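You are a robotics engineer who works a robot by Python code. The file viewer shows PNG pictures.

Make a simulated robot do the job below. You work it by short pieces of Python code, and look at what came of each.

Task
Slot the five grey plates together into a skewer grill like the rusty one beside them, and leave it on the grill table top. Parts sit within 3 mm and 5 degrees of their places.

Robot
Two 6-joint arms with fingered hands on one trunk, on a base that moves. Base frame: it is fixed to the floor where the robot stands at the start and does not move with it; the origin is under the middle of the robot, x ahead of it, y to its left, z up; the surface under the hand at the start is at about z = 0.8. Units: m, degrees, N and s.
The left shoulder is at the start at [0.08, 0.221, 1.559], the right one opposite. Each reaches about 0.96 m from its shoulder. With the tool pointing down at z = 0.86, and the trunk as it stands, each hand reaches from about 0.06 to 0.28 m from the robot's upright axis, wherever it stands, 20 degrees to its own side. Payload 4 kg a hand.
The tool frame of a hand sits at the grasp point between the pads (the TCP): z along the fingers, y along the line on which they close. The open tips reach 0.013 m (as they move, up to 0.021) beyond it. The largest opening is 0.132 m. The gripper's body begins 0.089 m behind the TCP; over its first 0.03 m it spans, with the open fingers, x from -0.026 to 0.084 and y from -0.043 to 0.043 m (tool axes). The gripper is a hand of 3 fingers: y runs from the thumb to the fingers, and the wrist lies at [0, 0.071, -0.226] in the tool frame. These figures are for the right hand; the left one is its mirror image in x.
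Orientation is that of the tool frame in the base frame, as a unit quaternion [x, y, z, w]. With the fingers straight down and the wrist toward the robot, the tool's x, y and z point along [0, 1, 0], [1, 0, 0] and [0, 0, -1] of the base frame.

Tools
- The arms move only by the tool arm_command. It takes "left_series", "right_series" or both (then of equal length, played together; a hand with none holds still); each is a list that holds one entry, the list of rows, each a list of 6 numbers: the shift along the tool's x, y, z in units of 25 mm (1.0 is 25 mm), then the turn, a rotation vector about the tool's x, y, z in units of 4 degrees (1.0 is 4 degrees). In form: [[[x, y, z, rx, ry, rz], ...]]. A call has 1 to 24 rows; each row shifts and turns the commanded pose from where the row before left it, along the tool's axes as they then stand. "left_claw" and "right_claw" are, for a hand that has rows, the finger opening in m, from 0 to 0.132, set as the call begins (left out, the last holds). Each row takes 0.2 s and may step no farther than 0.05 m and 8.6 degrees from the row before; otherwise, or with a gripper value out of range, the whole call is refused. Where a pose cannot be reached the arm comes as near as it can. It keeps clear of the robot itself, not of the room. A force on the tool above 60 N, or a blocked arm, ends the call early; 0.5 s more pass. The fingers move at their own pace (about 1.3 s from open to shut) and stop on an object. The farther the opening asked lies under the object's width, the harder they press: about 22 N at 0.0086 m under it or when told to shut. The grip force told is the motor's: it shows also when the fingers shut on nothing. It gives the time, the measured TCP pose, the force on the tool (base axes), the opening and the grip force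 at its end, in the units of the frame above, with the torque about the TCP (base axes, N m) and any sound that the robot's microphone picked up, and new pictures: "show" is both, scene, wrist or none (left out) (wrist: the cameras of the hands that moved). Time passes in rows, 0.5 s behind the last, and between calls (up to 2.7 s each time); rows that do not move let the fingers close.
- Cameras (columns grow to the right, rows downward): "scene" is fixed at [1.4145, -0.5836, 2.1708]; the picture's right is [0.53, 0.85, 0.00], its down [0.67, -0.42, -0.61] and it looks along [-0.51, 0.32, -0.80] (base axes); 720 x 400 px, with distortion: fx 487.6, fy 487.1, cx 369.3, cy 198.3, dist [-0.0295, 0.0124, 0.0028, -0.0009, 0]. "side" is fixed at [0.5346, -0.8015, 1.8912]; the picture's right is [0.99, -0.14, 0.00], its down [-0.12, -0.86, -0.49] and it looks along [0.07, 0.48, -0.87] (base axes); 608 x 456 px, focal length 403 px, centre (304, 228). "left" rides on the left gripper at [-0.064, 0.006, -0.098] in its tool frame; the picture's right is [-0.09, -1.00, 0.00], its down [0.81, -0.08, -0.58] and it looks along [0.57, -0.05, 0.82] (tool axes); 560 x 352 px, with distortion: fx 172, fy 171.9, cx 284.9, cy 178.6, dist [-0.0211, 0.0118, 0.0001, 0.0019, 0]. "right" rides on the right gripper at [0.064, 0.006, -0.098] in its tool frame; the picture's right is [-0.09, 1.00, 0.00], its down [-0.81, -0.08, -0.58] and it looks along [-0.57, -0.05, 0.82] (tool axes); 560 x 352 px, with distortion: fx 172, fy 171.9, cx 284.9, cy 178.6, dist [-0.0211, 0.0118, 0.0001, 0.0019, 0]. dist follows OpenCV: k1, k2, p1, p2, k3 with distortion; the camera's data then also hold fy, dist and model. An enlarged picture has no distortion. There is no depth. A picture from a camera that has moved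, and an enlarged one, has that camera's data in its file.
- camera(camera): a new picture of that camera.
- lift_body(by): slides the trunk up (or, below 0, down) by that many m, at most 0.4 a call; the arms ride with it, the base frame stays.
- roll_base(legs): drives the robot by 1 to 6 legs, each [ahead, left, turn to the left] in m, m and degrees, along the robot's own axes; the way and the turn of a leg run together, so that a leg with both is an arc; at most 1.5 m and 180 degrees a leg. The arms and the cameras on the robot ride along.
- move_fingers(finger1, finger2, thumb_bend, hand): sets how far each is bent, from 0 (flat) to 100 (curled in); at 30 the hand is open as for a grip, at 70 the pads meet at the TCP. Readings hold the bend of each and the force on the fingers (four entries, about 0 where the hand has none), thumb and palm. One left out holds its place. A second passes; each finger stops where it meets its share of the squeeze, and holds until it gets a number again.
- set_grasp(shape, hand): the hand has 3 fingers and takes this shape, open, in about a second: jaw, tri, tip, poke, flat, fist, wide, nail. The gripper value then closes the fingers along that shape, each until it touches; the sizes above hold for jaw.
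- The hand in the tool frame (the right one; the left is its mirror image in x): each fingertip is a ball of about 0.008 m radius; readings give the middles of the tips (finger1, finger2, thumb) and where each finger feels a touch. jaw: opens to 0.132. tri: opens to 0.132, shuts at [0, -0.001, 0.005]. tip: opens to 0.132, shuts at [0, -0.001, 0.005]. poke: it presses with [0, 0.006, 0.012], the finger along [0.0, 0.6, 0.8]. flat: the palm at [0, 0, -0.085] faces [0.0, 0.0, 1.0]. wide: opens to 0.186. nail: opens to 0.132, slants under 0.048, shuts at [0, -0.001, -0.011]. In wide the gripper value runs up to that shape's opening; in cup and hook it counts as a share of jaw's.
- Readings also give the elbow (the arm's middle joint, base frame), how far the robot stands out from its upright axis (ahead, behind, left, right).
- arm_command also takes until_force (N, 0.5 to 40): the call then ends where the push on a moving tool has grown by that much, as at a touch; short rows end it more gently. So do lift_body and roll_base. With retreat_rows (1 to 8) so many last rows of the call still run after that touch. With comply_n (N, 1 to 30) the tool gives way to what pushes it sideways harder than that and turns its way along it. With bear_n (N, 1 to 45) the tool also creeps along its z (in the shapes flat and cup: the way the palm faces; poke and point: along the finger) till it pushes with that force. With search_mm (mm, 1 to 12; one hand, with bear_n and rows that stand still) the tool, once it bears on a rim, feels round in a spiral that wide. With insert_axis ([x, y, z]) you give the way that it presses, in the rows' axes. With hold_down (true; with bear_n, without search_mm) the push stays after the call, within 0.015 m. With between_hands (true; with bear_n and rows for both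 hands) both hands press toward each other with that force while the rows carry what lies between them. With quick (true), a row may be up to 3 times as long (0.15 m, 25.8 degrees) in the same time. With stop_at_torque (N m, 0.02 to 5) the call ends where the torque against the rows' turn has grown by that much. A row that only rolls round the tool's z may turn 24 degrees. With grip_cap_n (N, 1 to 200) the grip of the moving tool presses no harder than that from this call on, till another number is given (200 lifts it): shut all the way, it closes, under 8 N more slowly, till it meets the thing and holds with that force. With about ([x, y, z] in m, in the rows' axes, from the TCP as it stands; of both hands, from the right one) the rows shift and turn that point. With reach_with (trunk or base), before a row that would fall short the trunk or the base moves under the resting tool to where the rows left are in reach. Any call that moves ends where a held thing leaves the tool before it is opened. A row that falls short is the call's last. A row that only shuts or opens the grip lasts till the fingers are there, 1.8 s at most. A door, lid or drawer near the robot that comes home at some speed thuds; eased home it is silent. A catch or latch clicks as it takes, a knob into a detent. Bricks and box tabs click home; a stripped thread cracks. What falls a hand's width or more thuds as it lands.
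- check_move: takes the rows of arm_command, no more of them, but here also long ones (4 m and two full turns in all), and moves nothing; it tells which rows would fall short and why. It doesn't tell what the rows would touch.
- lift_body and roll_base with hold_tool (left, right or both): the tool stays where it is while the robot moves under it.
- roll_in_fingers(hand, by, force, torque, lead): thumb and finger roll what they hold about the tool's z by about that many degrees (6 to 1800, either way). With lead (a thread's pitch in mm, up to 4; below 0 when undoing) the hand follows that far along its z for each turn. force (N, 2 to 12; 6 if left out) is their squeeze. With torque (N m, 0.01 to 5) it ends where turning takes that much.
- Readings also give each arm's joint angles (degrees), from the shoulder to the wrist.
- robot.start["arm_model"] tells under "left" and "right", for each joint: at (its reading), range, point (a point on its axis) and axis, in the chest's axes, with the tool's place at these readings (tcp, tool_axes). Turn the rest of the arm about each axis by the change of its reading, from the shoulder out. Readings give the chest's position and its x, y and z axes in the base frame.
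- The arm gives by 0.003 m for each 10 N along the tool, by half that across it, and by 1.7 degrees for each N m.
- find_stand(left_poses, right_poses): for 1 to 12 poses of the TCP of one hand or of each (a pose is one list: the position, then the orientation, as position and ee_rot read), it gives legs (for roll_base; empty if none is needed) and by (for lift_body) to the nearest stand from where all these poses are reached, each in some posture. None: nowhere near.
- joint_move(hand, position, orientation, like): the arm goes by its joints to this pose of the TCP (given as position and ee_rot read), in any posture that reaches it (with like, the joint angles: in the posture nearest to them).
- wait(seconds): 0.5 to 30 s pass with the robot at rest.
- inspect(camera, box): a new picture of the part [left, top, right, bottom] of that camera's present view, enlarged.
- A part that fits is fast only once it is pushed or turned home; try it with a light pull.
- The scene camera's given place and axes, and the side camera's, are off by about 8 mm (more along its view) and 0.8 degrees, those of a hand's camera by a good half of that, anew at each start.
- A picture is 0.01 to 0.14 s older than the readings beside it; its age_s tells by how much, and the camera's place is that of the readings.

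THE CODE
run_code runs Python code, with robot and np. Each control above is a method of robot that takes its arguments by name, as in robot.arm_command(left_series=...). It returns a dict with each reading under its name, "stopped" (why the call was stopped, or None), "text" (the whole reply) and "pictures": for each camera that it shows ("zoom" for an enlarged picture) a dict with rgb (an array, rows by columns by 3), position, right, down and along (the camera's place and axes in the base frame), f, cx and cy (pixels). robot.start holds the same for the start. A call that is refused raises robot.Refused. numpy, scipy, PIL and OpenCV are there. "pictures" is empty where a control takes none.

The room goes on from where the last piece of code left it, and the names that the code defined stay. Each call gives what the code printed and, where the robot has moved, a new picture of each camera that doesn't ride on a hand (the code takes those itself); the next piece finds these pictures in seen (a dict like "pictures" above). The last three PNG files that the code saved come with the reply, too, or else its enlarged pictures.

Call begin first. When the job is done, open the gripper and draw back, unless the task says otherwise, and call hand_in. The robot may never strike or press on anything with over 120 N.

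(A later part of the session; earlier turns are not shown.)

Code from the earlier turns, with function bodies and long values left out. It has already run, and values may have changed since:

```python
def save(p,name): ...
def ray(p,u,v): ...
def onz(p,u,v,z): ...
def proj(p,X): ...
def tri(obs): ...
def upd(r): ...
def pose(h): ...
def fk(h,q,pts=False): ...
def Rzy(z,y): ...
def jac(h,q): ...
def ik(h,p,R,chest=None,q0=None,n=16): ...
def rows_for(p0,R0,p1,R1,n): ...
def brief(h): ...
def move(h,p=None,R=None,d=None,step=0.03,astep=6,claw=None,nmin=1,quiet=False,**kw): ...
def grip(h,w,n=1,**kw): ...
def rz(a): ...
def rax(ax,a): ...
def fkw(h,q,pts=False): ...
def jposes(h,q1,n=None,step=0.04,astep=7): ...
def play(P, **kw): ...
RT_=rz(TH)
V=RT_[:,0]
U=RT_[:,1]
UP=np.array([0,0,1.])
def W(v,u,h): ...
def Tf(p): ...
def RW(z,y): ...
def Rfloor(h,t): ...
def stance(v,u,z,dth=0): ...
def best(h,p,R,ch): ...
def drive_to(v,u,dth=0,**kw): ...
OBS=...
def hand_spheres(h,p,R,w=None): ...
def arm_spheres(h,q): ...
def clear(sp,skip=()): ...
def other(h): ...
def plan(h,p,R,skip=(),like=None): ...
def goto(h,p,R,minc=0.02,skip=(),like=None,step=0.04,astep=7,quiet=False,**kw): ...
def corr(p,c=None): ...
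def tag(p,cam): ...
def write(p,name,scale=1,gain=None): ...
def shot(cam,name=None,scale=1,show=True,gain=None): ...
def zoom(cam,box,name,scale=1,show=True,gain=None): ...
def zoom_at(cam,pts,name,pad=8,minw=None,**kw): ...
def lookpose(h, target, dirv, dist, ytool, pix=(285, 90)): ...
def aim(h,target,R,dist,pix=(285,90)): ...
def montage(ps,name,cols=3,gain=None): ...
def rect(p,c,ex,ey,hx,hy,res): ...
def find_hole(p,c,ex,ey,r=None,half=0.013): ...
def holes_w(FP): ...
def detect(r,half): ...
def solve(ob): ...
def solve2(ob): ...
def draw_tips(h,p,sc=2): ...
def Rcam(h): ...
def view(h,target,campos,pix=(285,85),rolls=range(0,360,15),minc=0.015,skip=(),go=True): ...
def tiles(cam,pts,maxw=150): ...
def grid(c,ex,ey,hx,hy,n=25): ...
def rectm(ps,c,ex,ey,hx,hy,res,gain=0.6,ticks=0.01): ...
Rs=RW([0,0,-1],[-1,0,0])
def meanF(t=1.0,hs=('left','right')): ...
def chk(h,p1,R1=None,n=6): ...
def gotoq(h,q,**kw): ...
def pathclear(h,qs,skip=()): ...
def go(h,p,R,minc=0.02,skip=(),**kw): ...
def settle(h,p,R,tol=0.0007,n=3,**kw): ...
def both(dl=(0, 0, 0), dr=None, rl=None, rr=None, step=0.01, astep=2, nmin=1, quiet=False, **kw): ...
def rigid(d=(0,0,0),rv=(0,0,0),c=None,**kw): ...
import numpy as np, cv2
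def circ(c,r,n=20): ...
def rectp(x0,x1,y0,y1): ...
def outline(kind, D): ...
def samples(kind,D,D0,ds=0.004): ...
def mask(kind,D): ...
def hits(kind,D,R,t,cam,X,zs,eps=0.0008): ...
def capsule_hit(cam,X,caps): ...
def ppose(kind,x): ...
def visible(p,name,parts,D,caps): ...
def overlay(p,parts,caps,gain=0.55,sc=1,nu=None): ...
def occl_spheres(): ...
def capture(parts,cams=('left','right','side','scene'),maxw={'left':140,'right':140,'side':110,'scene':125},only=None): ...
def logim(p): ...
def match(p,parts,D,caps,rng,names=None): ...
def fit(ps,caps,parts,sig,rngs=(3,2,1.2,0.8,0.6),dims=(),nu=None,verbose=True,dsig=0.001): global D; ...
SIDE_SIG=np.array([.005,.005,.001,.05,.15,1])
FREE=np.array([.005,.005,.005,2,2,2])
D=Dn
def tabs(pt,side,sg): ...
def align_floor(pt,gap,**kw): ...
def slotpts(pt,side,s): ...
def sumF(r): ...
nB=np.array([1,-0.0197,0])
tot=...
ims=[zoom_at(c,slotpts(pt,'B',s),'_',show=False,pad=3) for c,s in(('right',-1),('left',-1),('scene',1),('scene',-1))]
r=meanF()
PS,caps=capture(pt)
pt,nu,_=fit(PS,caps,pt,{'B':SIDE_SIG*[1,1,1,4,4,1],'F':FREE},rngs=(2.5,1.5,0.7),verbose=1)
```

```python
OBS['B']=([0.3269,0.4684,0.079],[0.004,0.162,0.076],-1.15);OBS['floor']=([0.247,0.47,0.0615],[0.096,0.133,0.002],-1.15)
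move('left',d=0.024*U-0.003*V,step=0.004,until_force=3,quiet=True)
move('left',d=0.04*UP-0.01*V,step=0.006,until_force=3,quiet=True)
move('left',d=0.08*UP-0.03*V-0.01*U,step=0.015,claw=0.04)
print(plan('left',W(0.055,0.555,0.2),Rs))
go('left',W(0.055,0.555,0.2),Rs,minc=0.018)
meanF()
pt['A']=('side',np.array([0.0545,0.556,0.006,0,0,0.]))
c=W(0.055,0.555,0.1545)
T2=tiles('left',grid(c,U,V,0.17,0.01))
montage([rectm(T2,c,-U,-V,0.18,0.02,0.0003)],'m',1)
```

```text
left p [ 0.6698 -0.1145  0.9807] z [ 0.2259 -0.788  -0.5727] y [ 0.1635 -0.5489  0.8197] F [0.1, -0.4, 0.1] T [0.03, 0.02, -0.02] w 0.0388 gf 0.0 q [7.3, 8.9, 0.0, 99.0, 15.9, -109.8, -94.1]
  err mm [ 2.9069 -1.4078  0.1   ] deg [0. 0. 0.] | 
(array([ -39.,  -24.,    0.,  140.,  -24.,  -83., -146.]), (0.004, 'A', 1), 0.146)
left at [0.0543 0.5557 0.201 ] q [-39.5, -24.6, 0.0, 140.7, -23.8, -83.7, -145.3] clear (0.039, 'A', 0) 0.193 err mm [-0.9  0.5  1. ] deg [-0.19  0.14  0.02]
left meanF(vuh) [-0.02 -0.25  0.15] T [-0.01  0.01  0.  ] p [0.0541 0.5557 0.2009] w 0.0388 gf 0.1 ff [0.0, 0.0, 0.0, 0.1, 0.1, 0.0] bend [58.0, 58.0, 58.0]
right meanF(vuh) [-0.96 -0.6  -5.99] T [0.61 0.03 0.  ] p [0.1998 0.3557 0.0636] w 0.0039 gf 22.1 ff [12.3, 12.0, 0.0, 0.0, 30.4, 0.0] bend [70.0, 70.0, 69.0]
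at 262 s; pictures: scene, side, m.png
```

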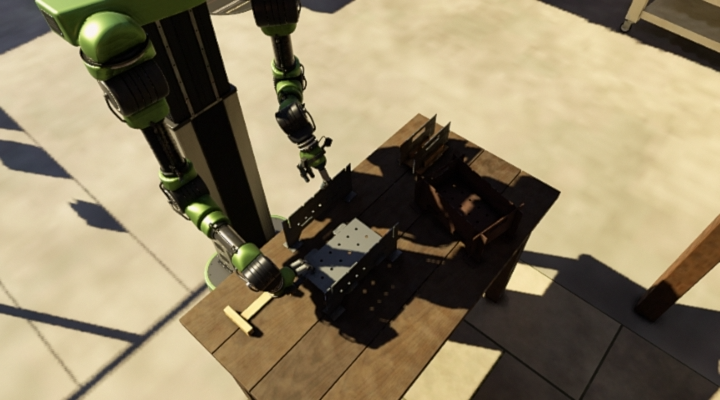

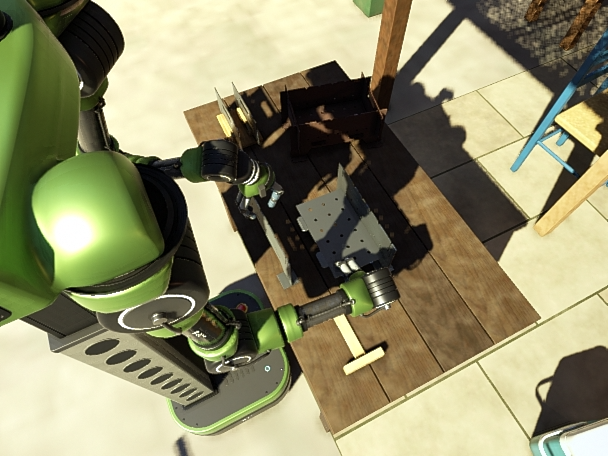

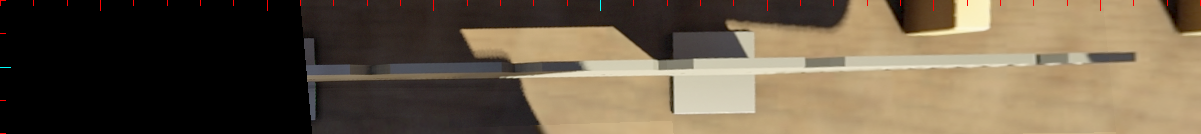

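```python
Ra=rz(0.9)@Rs;pa=W(0.0554,0.556,0.112)
move('left',pa+0.04*UP,Ra,quiet=True,step=0.015)
move('left',pa,Ra,until_force=4,quiet=True)
settle('left',pa,Ra,n=2)
grip('left',0.012);grip('left',0.0,n=4)
meanF()
move('left',d=0.007*UP,step=0.002,quiet=True)
meanF()
# target: side A's middle 12 mm before the tab tips
Rf,tf=ppose('floor',pt['F'][1]);tA=Tf(tf+Rf@[0,D['fW']+D['tbl']+0.0015+0.012,0]);print(tA)
p0=Tf(pose('left')[0])
move('left',W(0.09,tA[1]+0.004,p0[2]),rz(-1.15)@Rs,step=0.008,quiet=True)
move('left',W(tA[0],tA[1],p0[2]),rz(-1.15)@Rs,step=0.005,until_force=3)
meanF()
pt['A']=('side',np.array([*Tf(pose('left')[0])[:2],0.012,0,0,-1.15]))
PS,caps=capture(pt)
pt,nu,_=fit(PS,caps,pt,{'B':SIDE_SIG*[1,1,1,4,4,1],'F':FREE,'A':FREE},rngs=(4,3,2,1.2,0.7),verbose=2);tabs(pt,'B',1);tabs(pt,'A',-1)
montage([overlay(p,pt,caps,nu=nu) for p in PS if p['cam']=='right'],'m2',3)
montage([overlay(p,pt,caps,nu=nu) for p in PS if p['cam'] in('side','scene')][:6],'m3',3)
```

```text
left at [0.0557 0.556  0.1111] err [ 0.3 -0.  -0.9] deg [0.   0.   0.01] F [0.5, -0.2, -0.4]
left p [ 0.495  -0.2135  0.9093] z [ 0. -0. -1.] y [-0.9471 -0.3208  0.    ] F [-0.1, 0.6, -0.3] T [0.0, 0.02, 0.0] w 0.0119 gf 0.0 q [-39.6, -27.7, 0.0, 127.4, -26.2, -69.1, -137.3]
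  bend [66.0, 66.0, 67.0] ff [0.0, 0.0, 0.1, 0.0, 0.1, 0.0] tips [[-0.0119, 0.0143, 0.005], [0.0125, 0.0146, 0.0044], [-0.0003, -0.0158, 0.0049]] None
left p [ 0.4951 -0.2138  0.9091] z [ 0. -0. -1.] y [-0.9471 -0.3208  0.    ] F [1.9, 2.3, -0.3] T [0.0, -0.02, 0.0] w 0.0008 gf 21.7 q [-39.7, -27.7, 0.0, 127.4, -26.3, -69.1, -137.2]
  bend [71.0, 71.0, 72.0] ff [9.3, 9.1, 0.0, 0.0, 20.4, 0.0] tips [[-0.0128, 0.0071, 0.0043], [0.0121, 0.0064, 0.0038], [0.0002, -0.0083, 0.0034]] None
left meanF(vuh) [ 2.18  0.22 -0.21] T [-0.   -0.01  0.  ] p [0.0554 0.5558 0.1112] w 0.0008 gf 22.2 ff [9.2, 9.3, 0.1, 0.0, 20.6, 0.1] bend [71.0, 71.0, 72.0]
right meanF(vuh) [-0.96 -0.72 -6.  ] T [ 0.58  0.   -0.01] p [0.1998 0.3557 0.0635] w 0.0039 gf 22.0 ff [12.2, 12.0, 0.1, 0.0, 30.4, 0.1] bend [70.0, 70.0, 69.0]
left meanF(vuh) [ -0.11  -0.05 -10.53] T [0.   0.01 0.02] p [0.0544 0.5556 0.1156] w 0.0007 gf 22.3 ff [9.1, 9.1, 0.0, 0.1, 18.1, 0.0] bend [71.0, 71.0, 72.0]
right meanF(vuh) [-1.24 -0.97 -6.3 ] T [ 0.56 -0.    0.04] p [0.1999 0.3557 0.0635] w 0.0039 gf 22.8 ff [12.2, 12.0, 0.0, 0.0, 30.3, 0.1] bend [70.0, 70.0, 69.0]
[0.1379 0.4723 0.0614]
left p [ 0.6    -0.2688  0.9143] z [ 0.0028 -0.0096 -0.9999] y [-0.958  -0.2869  0.    ] F [-0.3, 0.2, -10.2] T [0.02, 0.02, 0.0] w 0.0007 gf 21.9 q [-41.7, -9.0, 0.0, 114.1, -25.3, -73.6, -139.5]
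  err mm [ 1.0636 -0.6338  0.7   ] deg [-0.5496 -0.1623  0.0228] | 
left meanF(vuh) [ -0.12  -0.05 -10.5 ] T [0.03 0.05 0.04] p [0.1387 0.4715 0.1164] w 0.0007 gf 22.0 ff [9.2, 9.0, 0.0, 0.0, 17.9, 0.1] bend [71.0, 71.0, 72.0]
right meanF(vuh) [-0.94 -0.13 -6.22] T [ 0.57 -0.02  0.01] p [0.1993 0.3553 0.0625] w 0.004 gf 21.9 ff [12.8, 11.1, 0.0, 0.0, 30.2, 0.0] bend [70.0, 70.0, 69.0]
{('left', 'F'): (592, 0.82), ('left', 'A'): (635, 0.49), ('left', 'B'): (284, 0.77), ('right', 'A'): (519, 1.24), ('right', 'F'): (548, 0.46), ('right', 'B'): (273, 0.48), ('side', 'B'): (458, 0.28), ('side', 'F'): (221, 0.46), ('side', 'A'): (225, 0.57), ('scene', 'B'): (628, 0.45), ('scene', 'F'): (247, 0.41), ('scene', 'A'): (480, 0.42)}
B [ 0.3285  0.4688  0.008   0.2042 -0.194  -1.0383]
F [ 0.2488  0.4706  0.0622 -0.095  -0.39   -1.1548]
A [ 0.143   0.47    0.0115  0.9128 -2.1314 -1.5709]
{'left': array([ 0.9,  0.8,  1.1,  0.5, -0.3,  4.1]), 'right': array([ 0.4, -0. ,  1.4, -1.8,  5.7,  1.4]), 'scene': array([ 1.9,  0.4, -1. ,  0.6, -0.5, -0.4]), 'side': array([-0.1, -1.4, -3.2, -0. ,  0.6, -0. ])} {}
B right tab (du,dh,gap) [  0.3    0.65 -17.58]  left tab [  0.3   -0.04 -17.84]
A right tab (du,dh,gap) [ 3.61 -3.75 10.84]  left tab [ 3.58 -6.02  9.84]
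at 279 s; pictures: scene, side, m2.png
```

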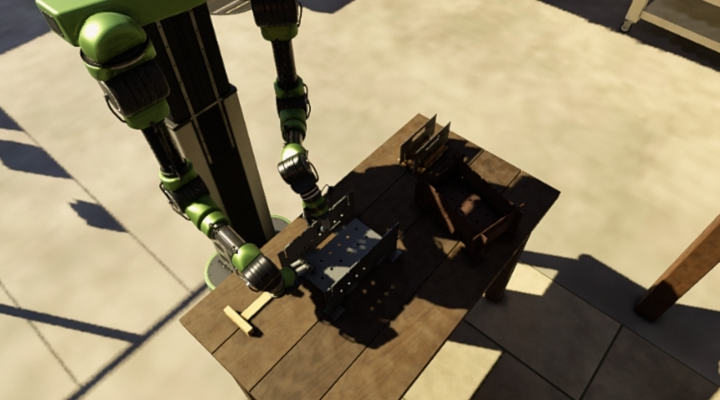

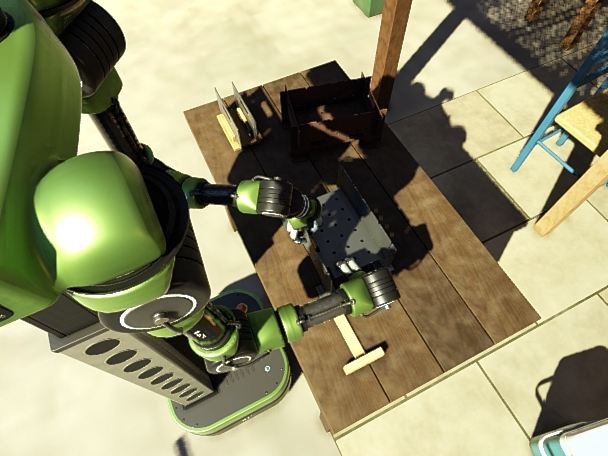

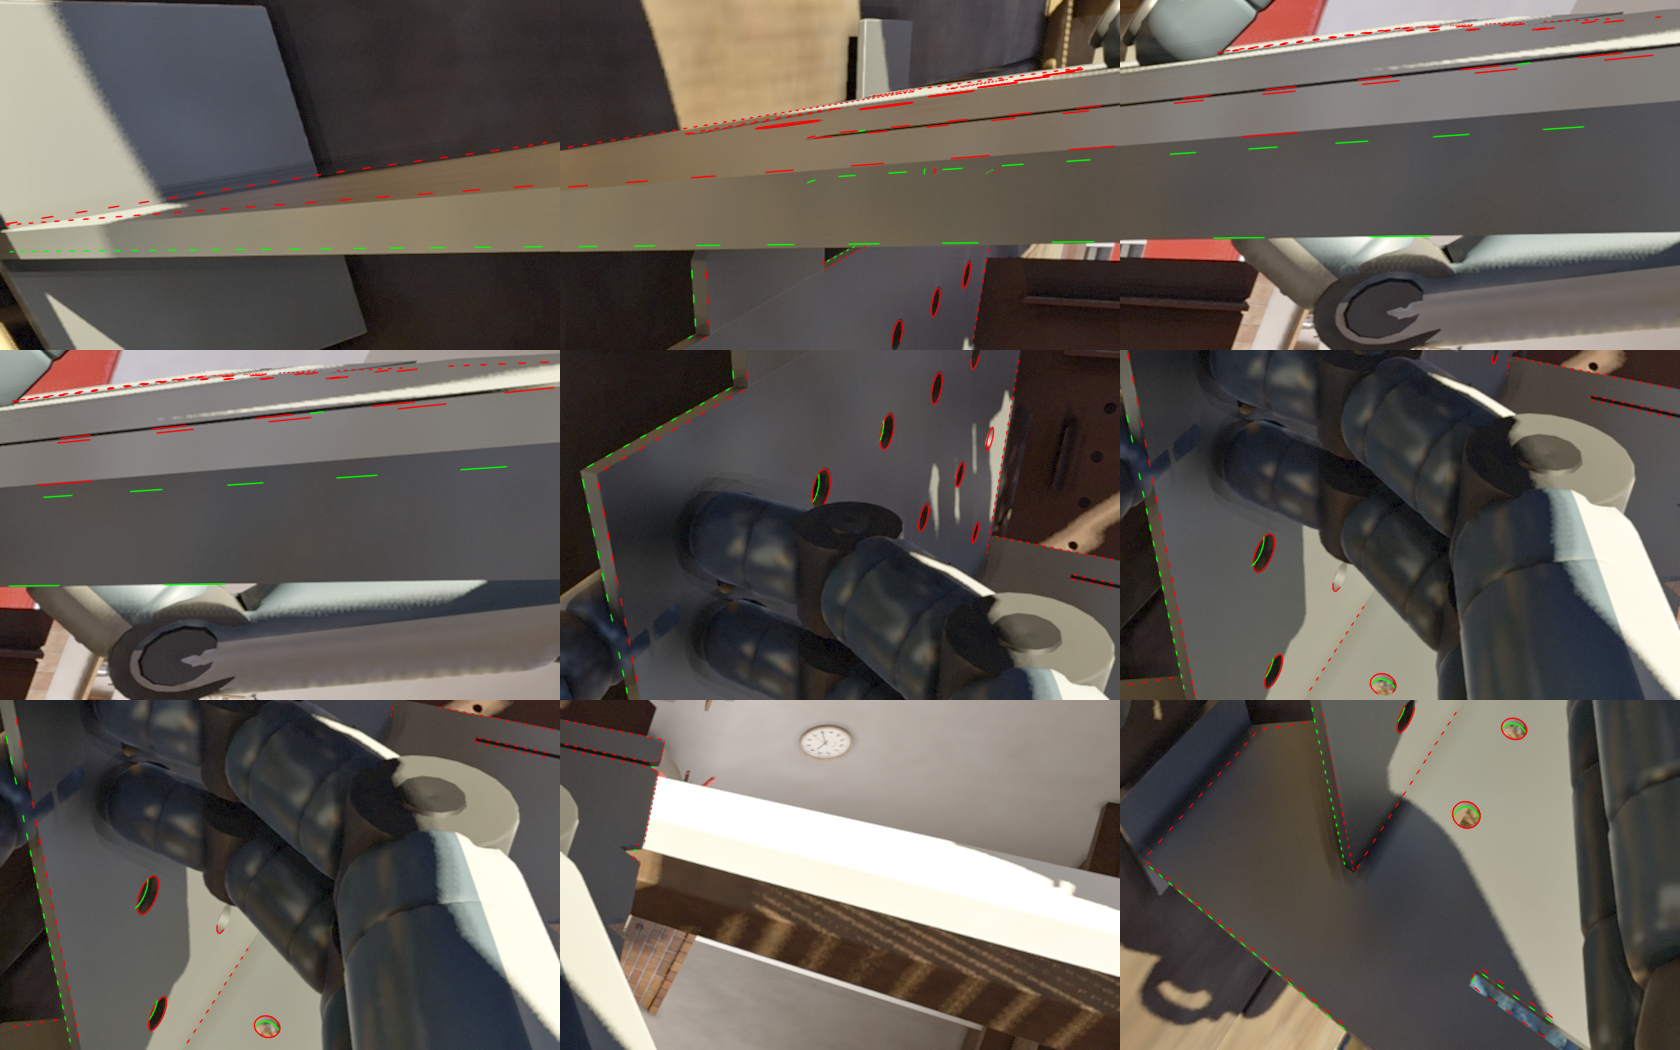

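```python
p0,R0=pose('left')
move('left',p0+RT_@[0.002,0.0045,0],rz(0.4)@rax(V,-0.8)@R0,nmin=3,quiet=True)
for i in range(8):
    move('left',d=-0.001*UP,nmin=2,quiet=True)
    r=upd(robot.wait(seconds=0.5));F=np.array(r['left_mean force'])@RT_;print(Tf(r['left_position']),F)
    if F[2]>-4: break
grip('left',0.01,n=3);grip('left',0.03,n=2);meanF()
pt['A']=('side',np.array([0.143,0.4735,0.0072,0.17,-0.15,-1.15]));pt['B']=('side',np.array([0.3269,0.4684,0.0069,0.1642,-0.1464,-1.1688]));pt['F']=('floor',np.array([0.2471,0.4701,0.0615,-0.1758,-0.0825,-1.1278]))
_vis=visible
def visible(p,name,parts,D,caps):
    i,X,T,fr,wall=_vis(p,name,parts,D,caps)
    R,t=ppose(*parts[name]);d=X[i]-p['position'];n=np.linalg.norm(d,axis=1)
    graze=np.abs(d@R[:,2])/n<0.12
    P=(X[i]-t)@R
    return i[(n>0.06)&~(graze&(n<0.1))],X,T,fr,wall
PS,caps=capture(pt)
SS=np.array([.005,.005,.001,.15,.3,1])
pt,nu,_=fit(PS,caps,pt,{'B':SS,'F':FREE,'A':SS},rngs=(4,3,2,1.2,0.7),verbose=2);tabs(pt,'B',1);tabs(pt,'A',-1)
montage([overlay(p,pt,caps,nu=nu) for p in PS if p['cam']=='left'][:9],'m2',3)
montage([overlay(p,pt,caps,nu=nu) for p in PS if p['cam'] in('side','scene')][:6],'m3',2)
```

```text
[0.1403 0.4752 0.1163] [ -0.1667   0.2006 -10.14  ]
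[0.14   0.4753 0.1144] [ -0.2125   0.0577 -10.66  ]
[0.1391 0.4742 0.1135] [  0.4039   0.0804 -10.51  ]
[0.1408 0.4734 0.113 ] [ 0.2076  0.385  -8.97  ]
[0.1408 0.4734 0.1127] [ 0.5835  0.9995 -5.23  ]
[0.1409 0.4734 0.1125] [ 1.8002  1.6486 -1.44  ]
left p [ 0.6014 -0.2666  0.9106] z [ 0.0057 -0.0192 -0.9998] y [-0.958  -0.2869  0.0001] F [2.4, 0.7, -1.1] T [0.0, -0.01, 0.01] w 0.0113 gf 0.1 q [-40.6, -9.6, 0.0, 114.0, -24.3, -72.3, -140.0]
  bend [68.0, 68.0, 66.0] ff [0.1, 0.0, 0.1, 0.0, 2.2, 0.0] tips [[-0.0114, 0.0113, 0.005], [0.0119, 0.0103, 0.0049], [0.0004, -0.0128, 0.004]] None
left p [ 0.5998 -0.266   0.9101] z [ 0.0057 -0.0192 -0.9998] y [-0.958  -0.2869  0.0001] F [0.5, 0.5, 0.5] T [0.0, -0.01, -0.02] w 0.032 gf 0.0 q [-40.6, -9.6, 0.0, 114.0, -24.3, -72.3, -140.0]
  bend [61.0, 61.0, 60.0] ff [0.0, 0.0, 0.0, 0.0, 0.1, 0.0] tips [[-0.0116, 0.0219, 0.0044], [0.0111, 0.0227, 0.0055], [0.0005, -0.0233, 0.0041]] None
left meanF(vuh) [-0.04 -0.02 -0.17] T [ 0.02 -0.03  0.01] p [0.1395 0.4741 0.1122] w 0.032 gf 0.1 ff [0.0, 0.0, 0.0, 0.1, 0.0, 0.0] bend [61.0, 61.0, 60.0]
right meanF(vuh) [ 0.12 -0.1  -6.54] T [0.57 0.03 0.01] p [0.1994 0.3554 0.0626] w 0.004 gf 21.8 ff [13.0, 10.6, 0.0, 0.0, 30.1, 0.0] bend [70.0, 70.0, 69.0]
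{('left', 'F'): (547, 0.61), ('left', 'A'): (512, 0.6), ('left', 'B'): (220, 0.58), ('right', 'A'): (686, 0.63), ('right', 'F'): (524, 0.23), ('right', 'B'): (273, 0.53), ('side', 'B'): (516, 0.24), ('side', 'F'): (233, 0.31), ('side', 'A'): (315, 0.24), ('scene', 'B'): (619, 0.39), ('scene', 'F'): (249, 0.36), ('scene', 'A'): (481, 0.48)}
B [ 0.3277  0.4685  0.0076  0.1944 -0.2127 -1.1103]
F [ 0.2479  0.4703  0.0619 -0.15   -0.2187 -1.1196]
A [ 0.1438  0.4727  0.0071  0.2755 -0.1328 -1.4431]
{'left': array([ 1.4,  1.3,  0.7,  1.7, -1.5,  0.9]), 'right': array([ 0.1, -0.7,  1.3, -2.4,  5. ,  2.5]), 'scene': array([ 2. , -1.1, -2.2, -0.3, -1.1, -0.3]), 'side': array([-0.4, -0.6, -1.6,  0.1,  0.5,  0. ])} {}
B right tab (du,dh,gap) [  0.36   0.53 -17.56]  left tab [  0.35  -0.26 -17.58]
A right tab (du,dh,gap) [-0.06  0.45  7.39]  left tab [-0.07 -0.52  6.64]
at 291 s; pictures: scene, side, m2.png, m3.png
```

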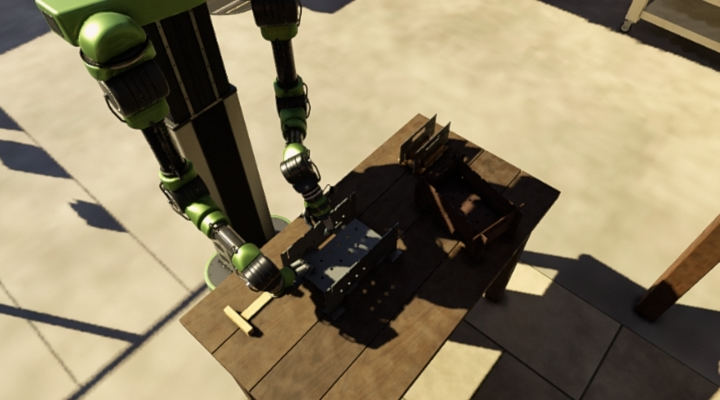

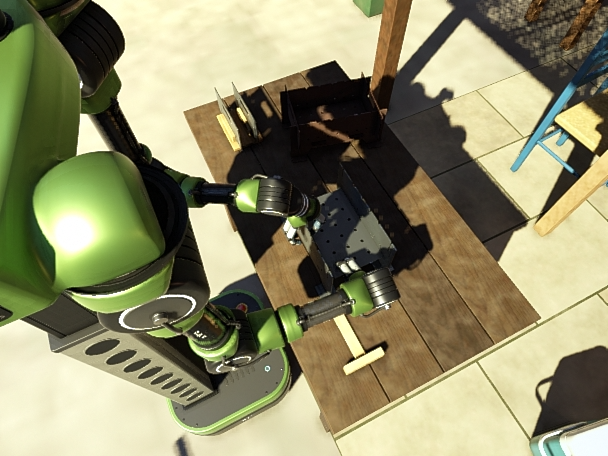

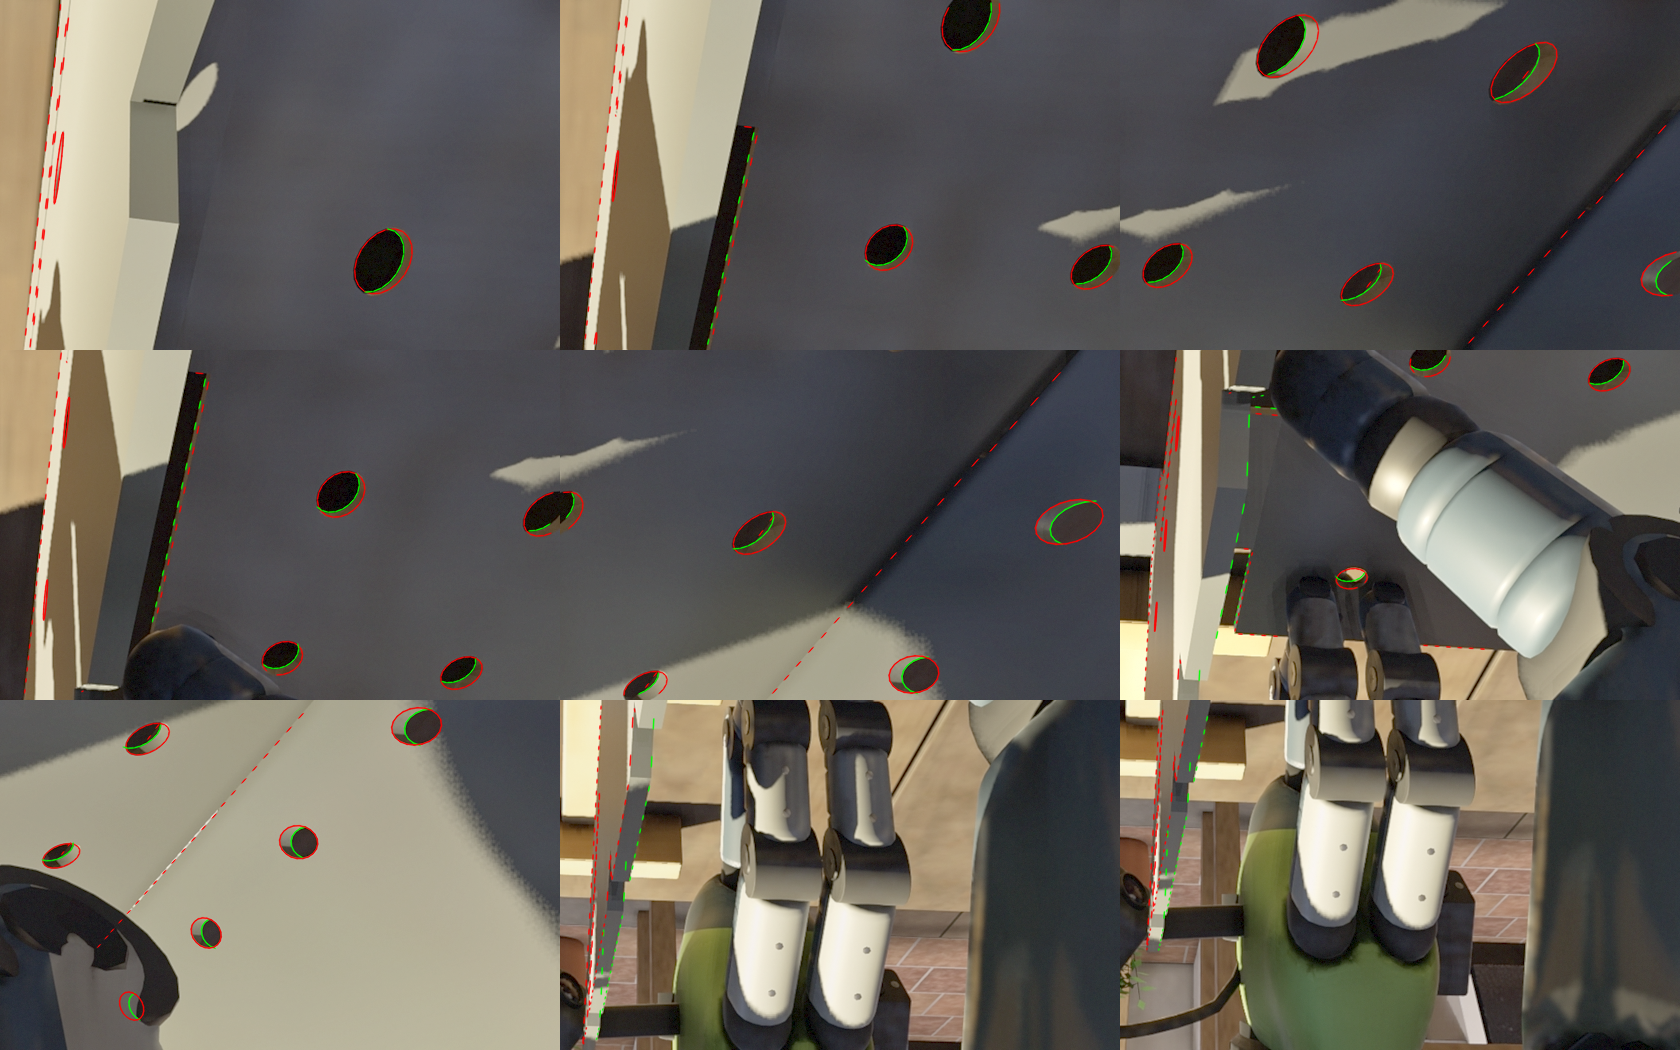

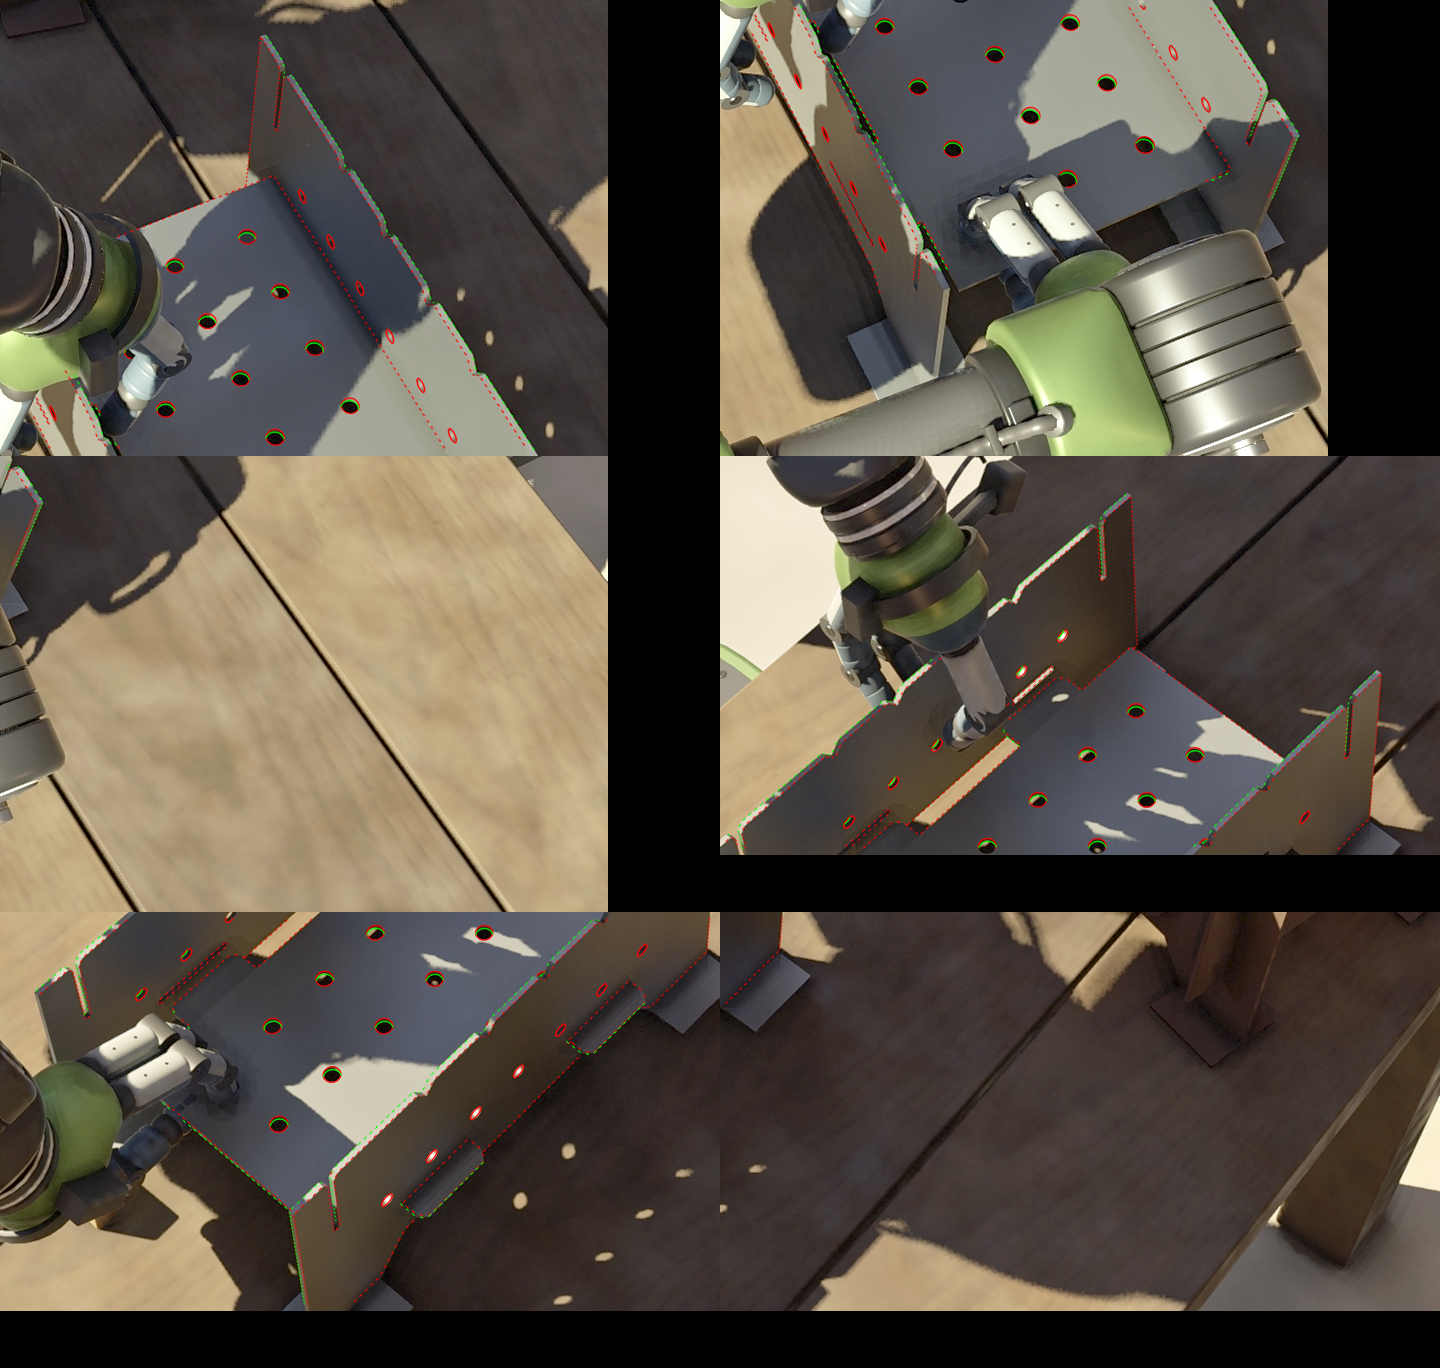

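```python
OBS['A']=([0.1438,0.4727,0.079],[0.003,0.162,0.076],-1.4);OBS['Afoot']=([0.1438,0.4727,0.004],[0.025,0.162,0.003],-1.4)
t=np.radians(35);Rp=rz(-1.1)@RW([np.cos(t),0,-np.sin(t)],[np.sin(t),0,np.cos(t)])
print(ik('left',W(0.11,0.473,0.039),Rp),ik('left',W(0.15,0.473,0.039),Rp),ik('left',W(0.08,0.52,0.13),Rp))
move('left',d=0.075*UP,step=0.012,until_force=3)
print(plan('left',W(0.08,0.52,0.1),Rp))
```

```text
[array([-56., -19.,   0., 103., -12., -76.,  57.])] [array([-49., -15.,   0., 100., -11., -75.,  50.])] [array([-56., -29.,   0., 125., -12., -87.,  54.])]
left p [ 0.5994 -0.2648  0.9832] z [ 0.0057 -0.0192 -0.9998] y [-0.958  -0.2869  0.0001] F [-0.4, -1.0, 0.0] T [-0.01, 0.01, 0.0] w 0.032 gf 0.1 q [-40.5, -7.1, 0.0, 124.1, -23.1, -83.8, -145.3]
  err mm [-0.5  1.2 -2. ] deg [0. 0. 0.] | 
(array([-56., -29.,   0., 120., -12., -82.,  55.]), (0.003, 'A', 2), 0.067)
at 295 s; pictures: scene, side
```

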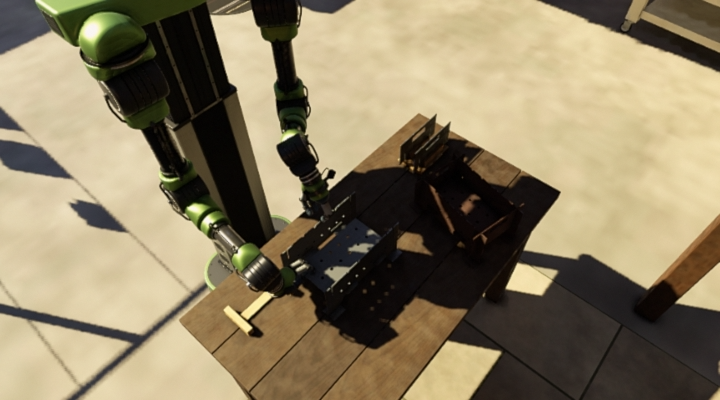

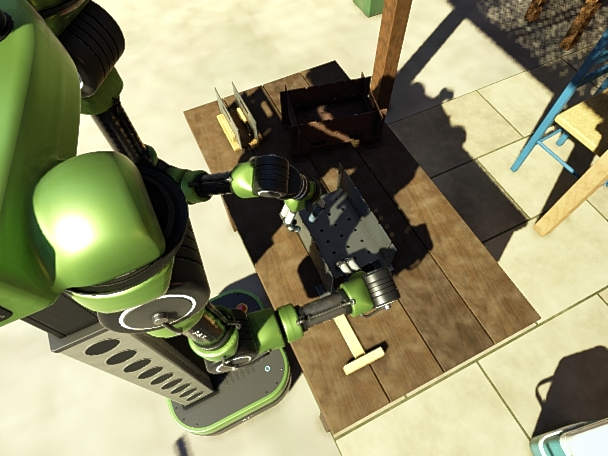

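```python
gotoq('left',[-32,-12,0,135,-15,-88,-150],claw=None) if 0 else None
grip('left',0.004,n=2)
gotoq('left',[-30,-12,0,135,-15,-90,-150],minc=0.015)
gotoq('left',[-36,-18,0,138,-12,-92,40],minc=0.02)
goto('left',W(0.08,0.50,0.10),Rp,minc=0.02)
move('left',W(0.10,0.4735,0.055),Rp,step=0.012,until_force=3,quiet=True)
move('left',W(0.112,0.4735,0.040),Rp,step=0.005,until_force=3,quiet=True)
settle('left',W(0.112,0.4735,0.040),Rp,n=2)
meanF()
shot('left',scale=2,gain=0.6);
```

```text
left p [ 0.5996 -0.2646  0.983 ] z [ 0.0057 -0.0192 -0.9998] y [-0.958  -0.2869  0.0001] F [0.3, -0.7, -0.4] T [0.0, 0.06, 0.03] w 0.0028 gf 0.0 q [-40.4, -7.1, 0.0, 124.0, -23.1, -83.8, -145.3]
  bend [69.0, 69.0, 69.0] ff [0.1, 0.1, 0.0, 0.1, 0.1, 0.0] tips [[-0.0117, 0.0094, 0.0051], [0.012, 0.0103, 0.0052], [0.0005, -0.0109, 0.004]] None
left at [0.1122 0.5384 0.2159] q [-30.0, -12.7, 0.0, 135.5, -15.1, -89.5, -150.0] clear (0.019, 'A', 2) 0.115 err mm [ 0.7  2.9 -1.5] deg [ 0.18 -0.06 -0.11]
left at [0.1988 0.5347 0.2928] q [-38.2, -18.1, 0.0, 138.5, -13.3, -92.6, 42.0] clear (0.054, 'A', 2) 0.139 err mm [-1.4 -6.1  1.1] deg [-0.02 -0.03  0.27]
Traceback (most recent call last):
  File "code59", line 6, in <module>
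    goto('left',W(0.08,0.50,0.10),Rp,minc=0.02)
    ~~~~^^^^^^^^^^^^^^^^^^^^^^^^^^^^^^^^^^^^^^^
  File "code15", line 35, in goto
    if cl[0]<minc or ca<0.015: raise Exception(f'clearance {pl}')
                               ^^^^^^^^^^^^^^^^^^^^^^^^^^^^^^^^^^
Exception: clearance (array([-58., -26.,   0., 118., -12., -84.,  57.]), (0.006, 'A', 1), 0.125)
at 305 s; pictures: scene, side
```

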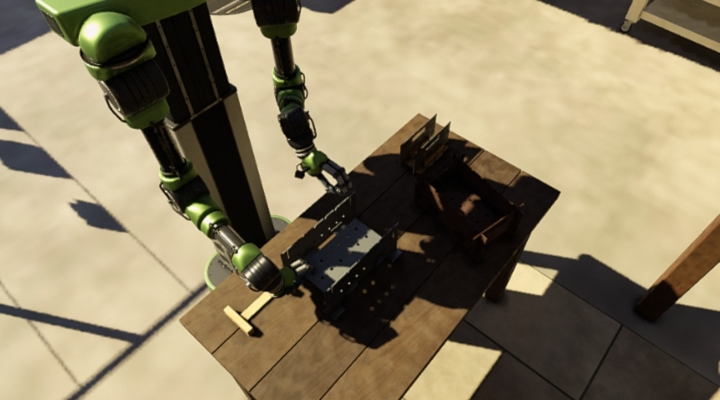

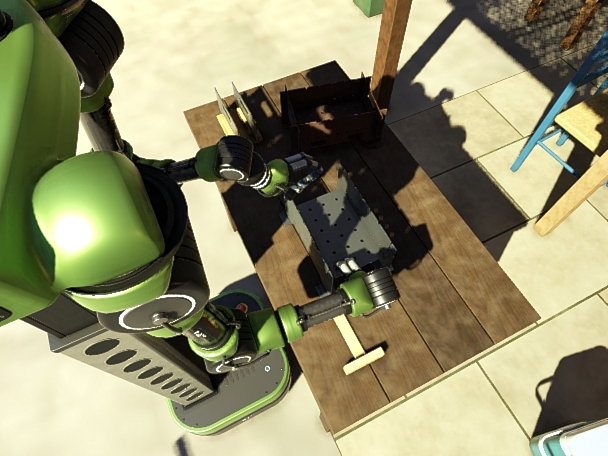

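```python
goto('left',W(0.095,0.51,0.19),Rp,minc=0.02)
move('left',W(0.095,0.49,0.10),Rp,step=0.015,until_force=3,quiet=True)
move('left',W(0.10,0.4735,0.055),Rp,step=0.012,until_force=3,quiet=True)
move('left',W(0.112,0.4735,0.040),Rp,step=0.005,until_force=3,quiet=True)
settle('left',W(0.112,0.4735,0.040),Rp,n=2)
meanF()
shot('left',scale=2,gain=0.6);
```

```text
left at [0.0967 0.5151 0.1893] q [-53.3, -26.1, 0.0, 133.1, -11.9, -97.3, 49.4] clear (0.041, 'A', 2) 0.136 err mm [ 0.1  5.4 -0.7] deg [-0.02 -0.    0.25]
left at [0.1124 0.4732 0.041 ] err [ 0.4 -0.3  1. ] deg [-0.08  0.09  0.22] F [-0.3, -0.5, 0.6]
left meanF(vuh) [-0.06 -0.12 -0.15] T [ 0.01 -0.06 -0.01] p [0.1134 0.4727 0.0406] w 0.0037 gf 0.0 ff [0.1, 0.0, 0.1, 0.1, 0.0, 0.1] bend [69.0, 69.0, 69.0]
right meanF(vuh) [-0.    0.13 -5.96] T [ 0.57  0.05 -0.04] p [0.1993 0.3554 0.0627] w 0.004 gf 22.0 ff [13.3, 10.2, 0.0, 0.1, 30.0, 0.1] bend [70.0, 70.0, 69.0]
at 316 s; pictures: scene, side, left.png
```

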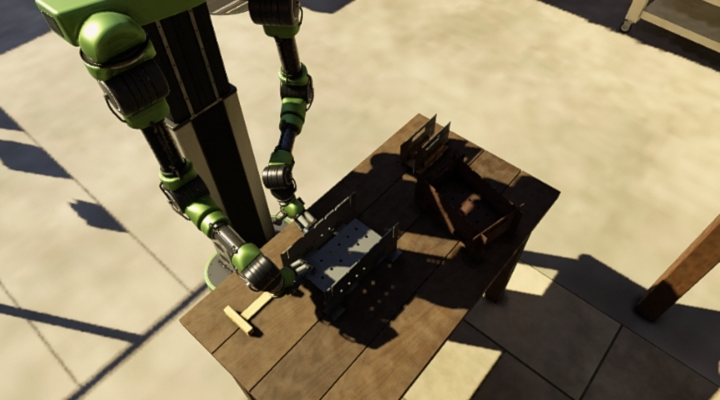

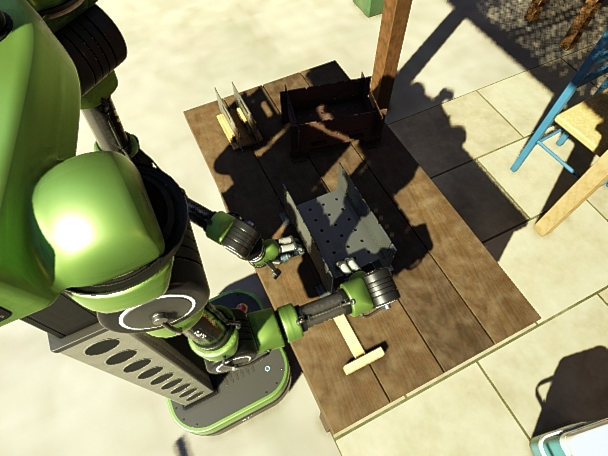

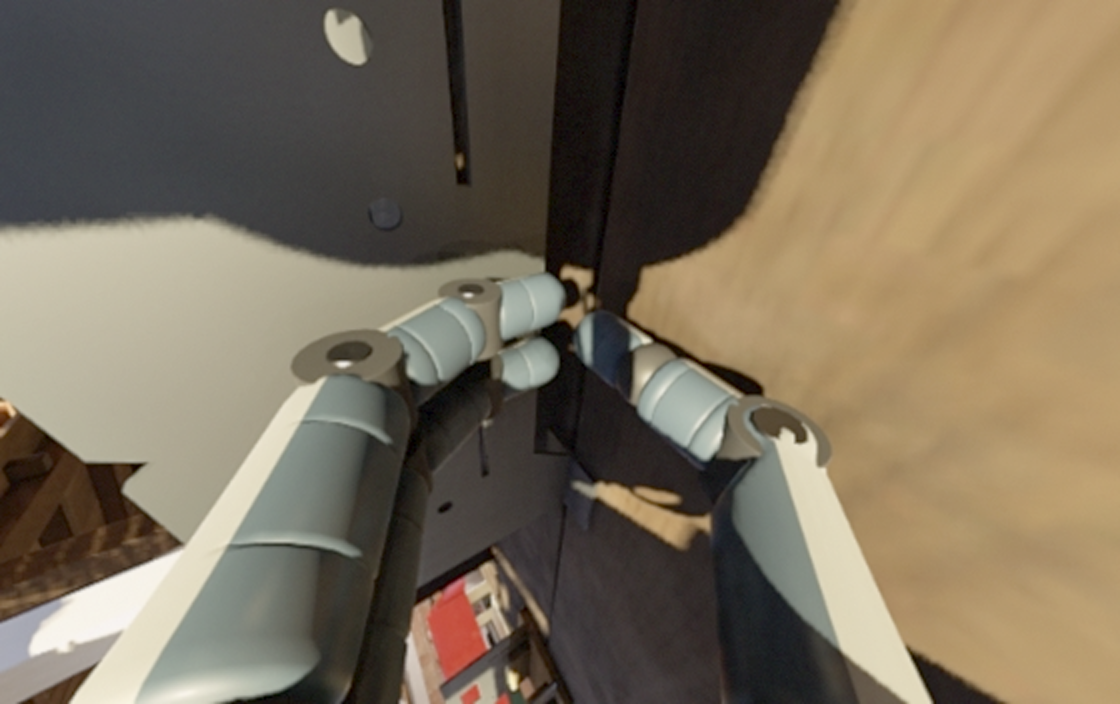

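```python
nA=RT_@np.array([1,-0.0195,0])
def push(st,show=True):
    move('left',d=nA*st,step=0.001,quiet=True)
    r=upd(robot.wait(seconds=0.7));Fl=np.array(r['left_mean force'])@RT_;Fr=np.array(r['right_mean force'])@RT_
    print(Tf(r['left_position']),'Fl',np.round(Fl,1),'Fr',np.round(Fr,1),'Tr',np.round(np.array(r['right_ft_torque'])@RT_,2),r['left_finger forces']);return Fl,Fr
Fl,Fr=push(0.007)
k=0
while Fl[0]>-1.5 and k<6: Fl,Fr=push(0.0015);k+=1
push(0.002);push(0.002)
pt['A'][1][0]+=0.003
PS,caps=capture(pt)
pt,nu,_=fit(PS,caps,pt,{'B':SS,'F':FREE,'A':SS*[1,1,1,2,3,1]},rngs=(3,2,1.2,0.7),verbose=2);tabs(pt,'B',1);tabs(pt,'A',-1)
ims=[zoom_at(c,slotpts(pt,'A',s),'_',show=False,pad=3) for c,s in(('left',-1),('left',1),('scene',1),('scene',-1))]
montage(ims,'m',2,gain=0.5)
```

```text
[0.1206 0.4736 0.0402] Fl [ 0.1 -0.3 -0.4] Fr [-0.3 -0.1 -6.5] Tr [ 0.59  0.   -0.02] [0.0, 0.1, 0.0, 0.0, 0.0, 0.0]
[0.1219 0.4715 0.04  ] Fl [0.1 0.1 0.2] Fr [-0.3 -0.4 -6.3] Tr [ 0.6  -0.04 -0.01] [0.0, 0.0, 0.1, 0.0, 0.0, 0.0]
[0.1238 0.4724 0.041 ] Fl [-0.3 -0.1 -0.4] Fr [-0.3  0.1 -6.2] Tr [ 0.57  0.05 -0.04] [0.1, 0.0, 0.0, 0.0, 0.0, 0.0]
[0.1248 0.4731 0.0397] Fl [-0.1 -0.2 -0. ] Fr [-0.3 -0.3 -6.4] Tr [ 0.56 -0.    0.  ] [0.1, 0.0, 0.1, 0.0, 0.1, 0.0]
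[0.1243 0.472  0.0402] Fl [-1.3  0.2 -0.1] Fr [-0.  -0.3 -6. ] Tr [ 0.52  0.01 -0.03] [1.3, 0.4, 0.1, 0.0, 0.0, 0.0]
[0.1263 0.4719 0.0417] Fl [-3.1 -0.7 -0.3] Fr [ 0.  -0.1 -6.1] Tr [ 0.59 -0.04 -0.05] [2.2, 1.2, 0.0, 0.1, 0.0, 0.0]
[0.1288 0.4725 0.0401] Fl [-3.8  0.3  0.9] Fr [-0.1 -0.2 -6.2] Tr [ 0.58 -0.03 -0.04] [2.4, 0.8, 0.1, 0.1, 0.1, 0.0]
[0.1297 0.4733 0.0404] Fl [-3.2 -0.7 -0.2] Fr [ 0.2 -0.1 -6.1] Tr [ 0.61 -0.04 -0.04] [2.5, 1.2, 0.1, 0.0, 0.1, 0.1]
{('left', 'A'): (308, 0.36), ('left', 'F'): (11, 1.06), ('right', 'A'): (282, 1.24), ('right', 'F'): (203, 1.25), ('right', 'B'): (173, 0.71), ('side', 'B'): (484, 0.22), ('side', 'F'): (280, 0.29), ('side', 'A'): (546, 0.24), ('scene', 'B'): (617, 0.37), ('scene', 'F'): (254, 0.33), ('scene', 'A'): (531, 0.51)}
B [ 0.3256  0.4686  0.0078  0.1497 -0.1151 -1.2003]
F [ 0.2459  0.4707  0.0624 -0.2544 -0.0624 -1.1512]
A [ 0.1465  0.4731  0.0071  0.2641 -0.1269 -0.7207]
{'left': array([ 0.1,  0.8, -0.1,  1.5, -5. ,  5. ]), 'right': array([-1. ,  1.5,  0.9, 10.1, 12.9, -0.1]), 'scene': array([ 0.8, -1.2, -1. ,  0.5, -0.9,  1.4]), 'side': array([-2.8, -1.3, -2.8, -0.7,  0.8,  1.3])} {}
B right tab (du,dh,gap) [  0.62   0.58 -17.62]  left tab [  0.62  -0.34 -17.51]
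A right tab (du,dh,gap) [-0.19  1.32  1.79]  left tab [-0.2   0.13  2.78]
at 330 s; pictures: scene, side, m.png
```

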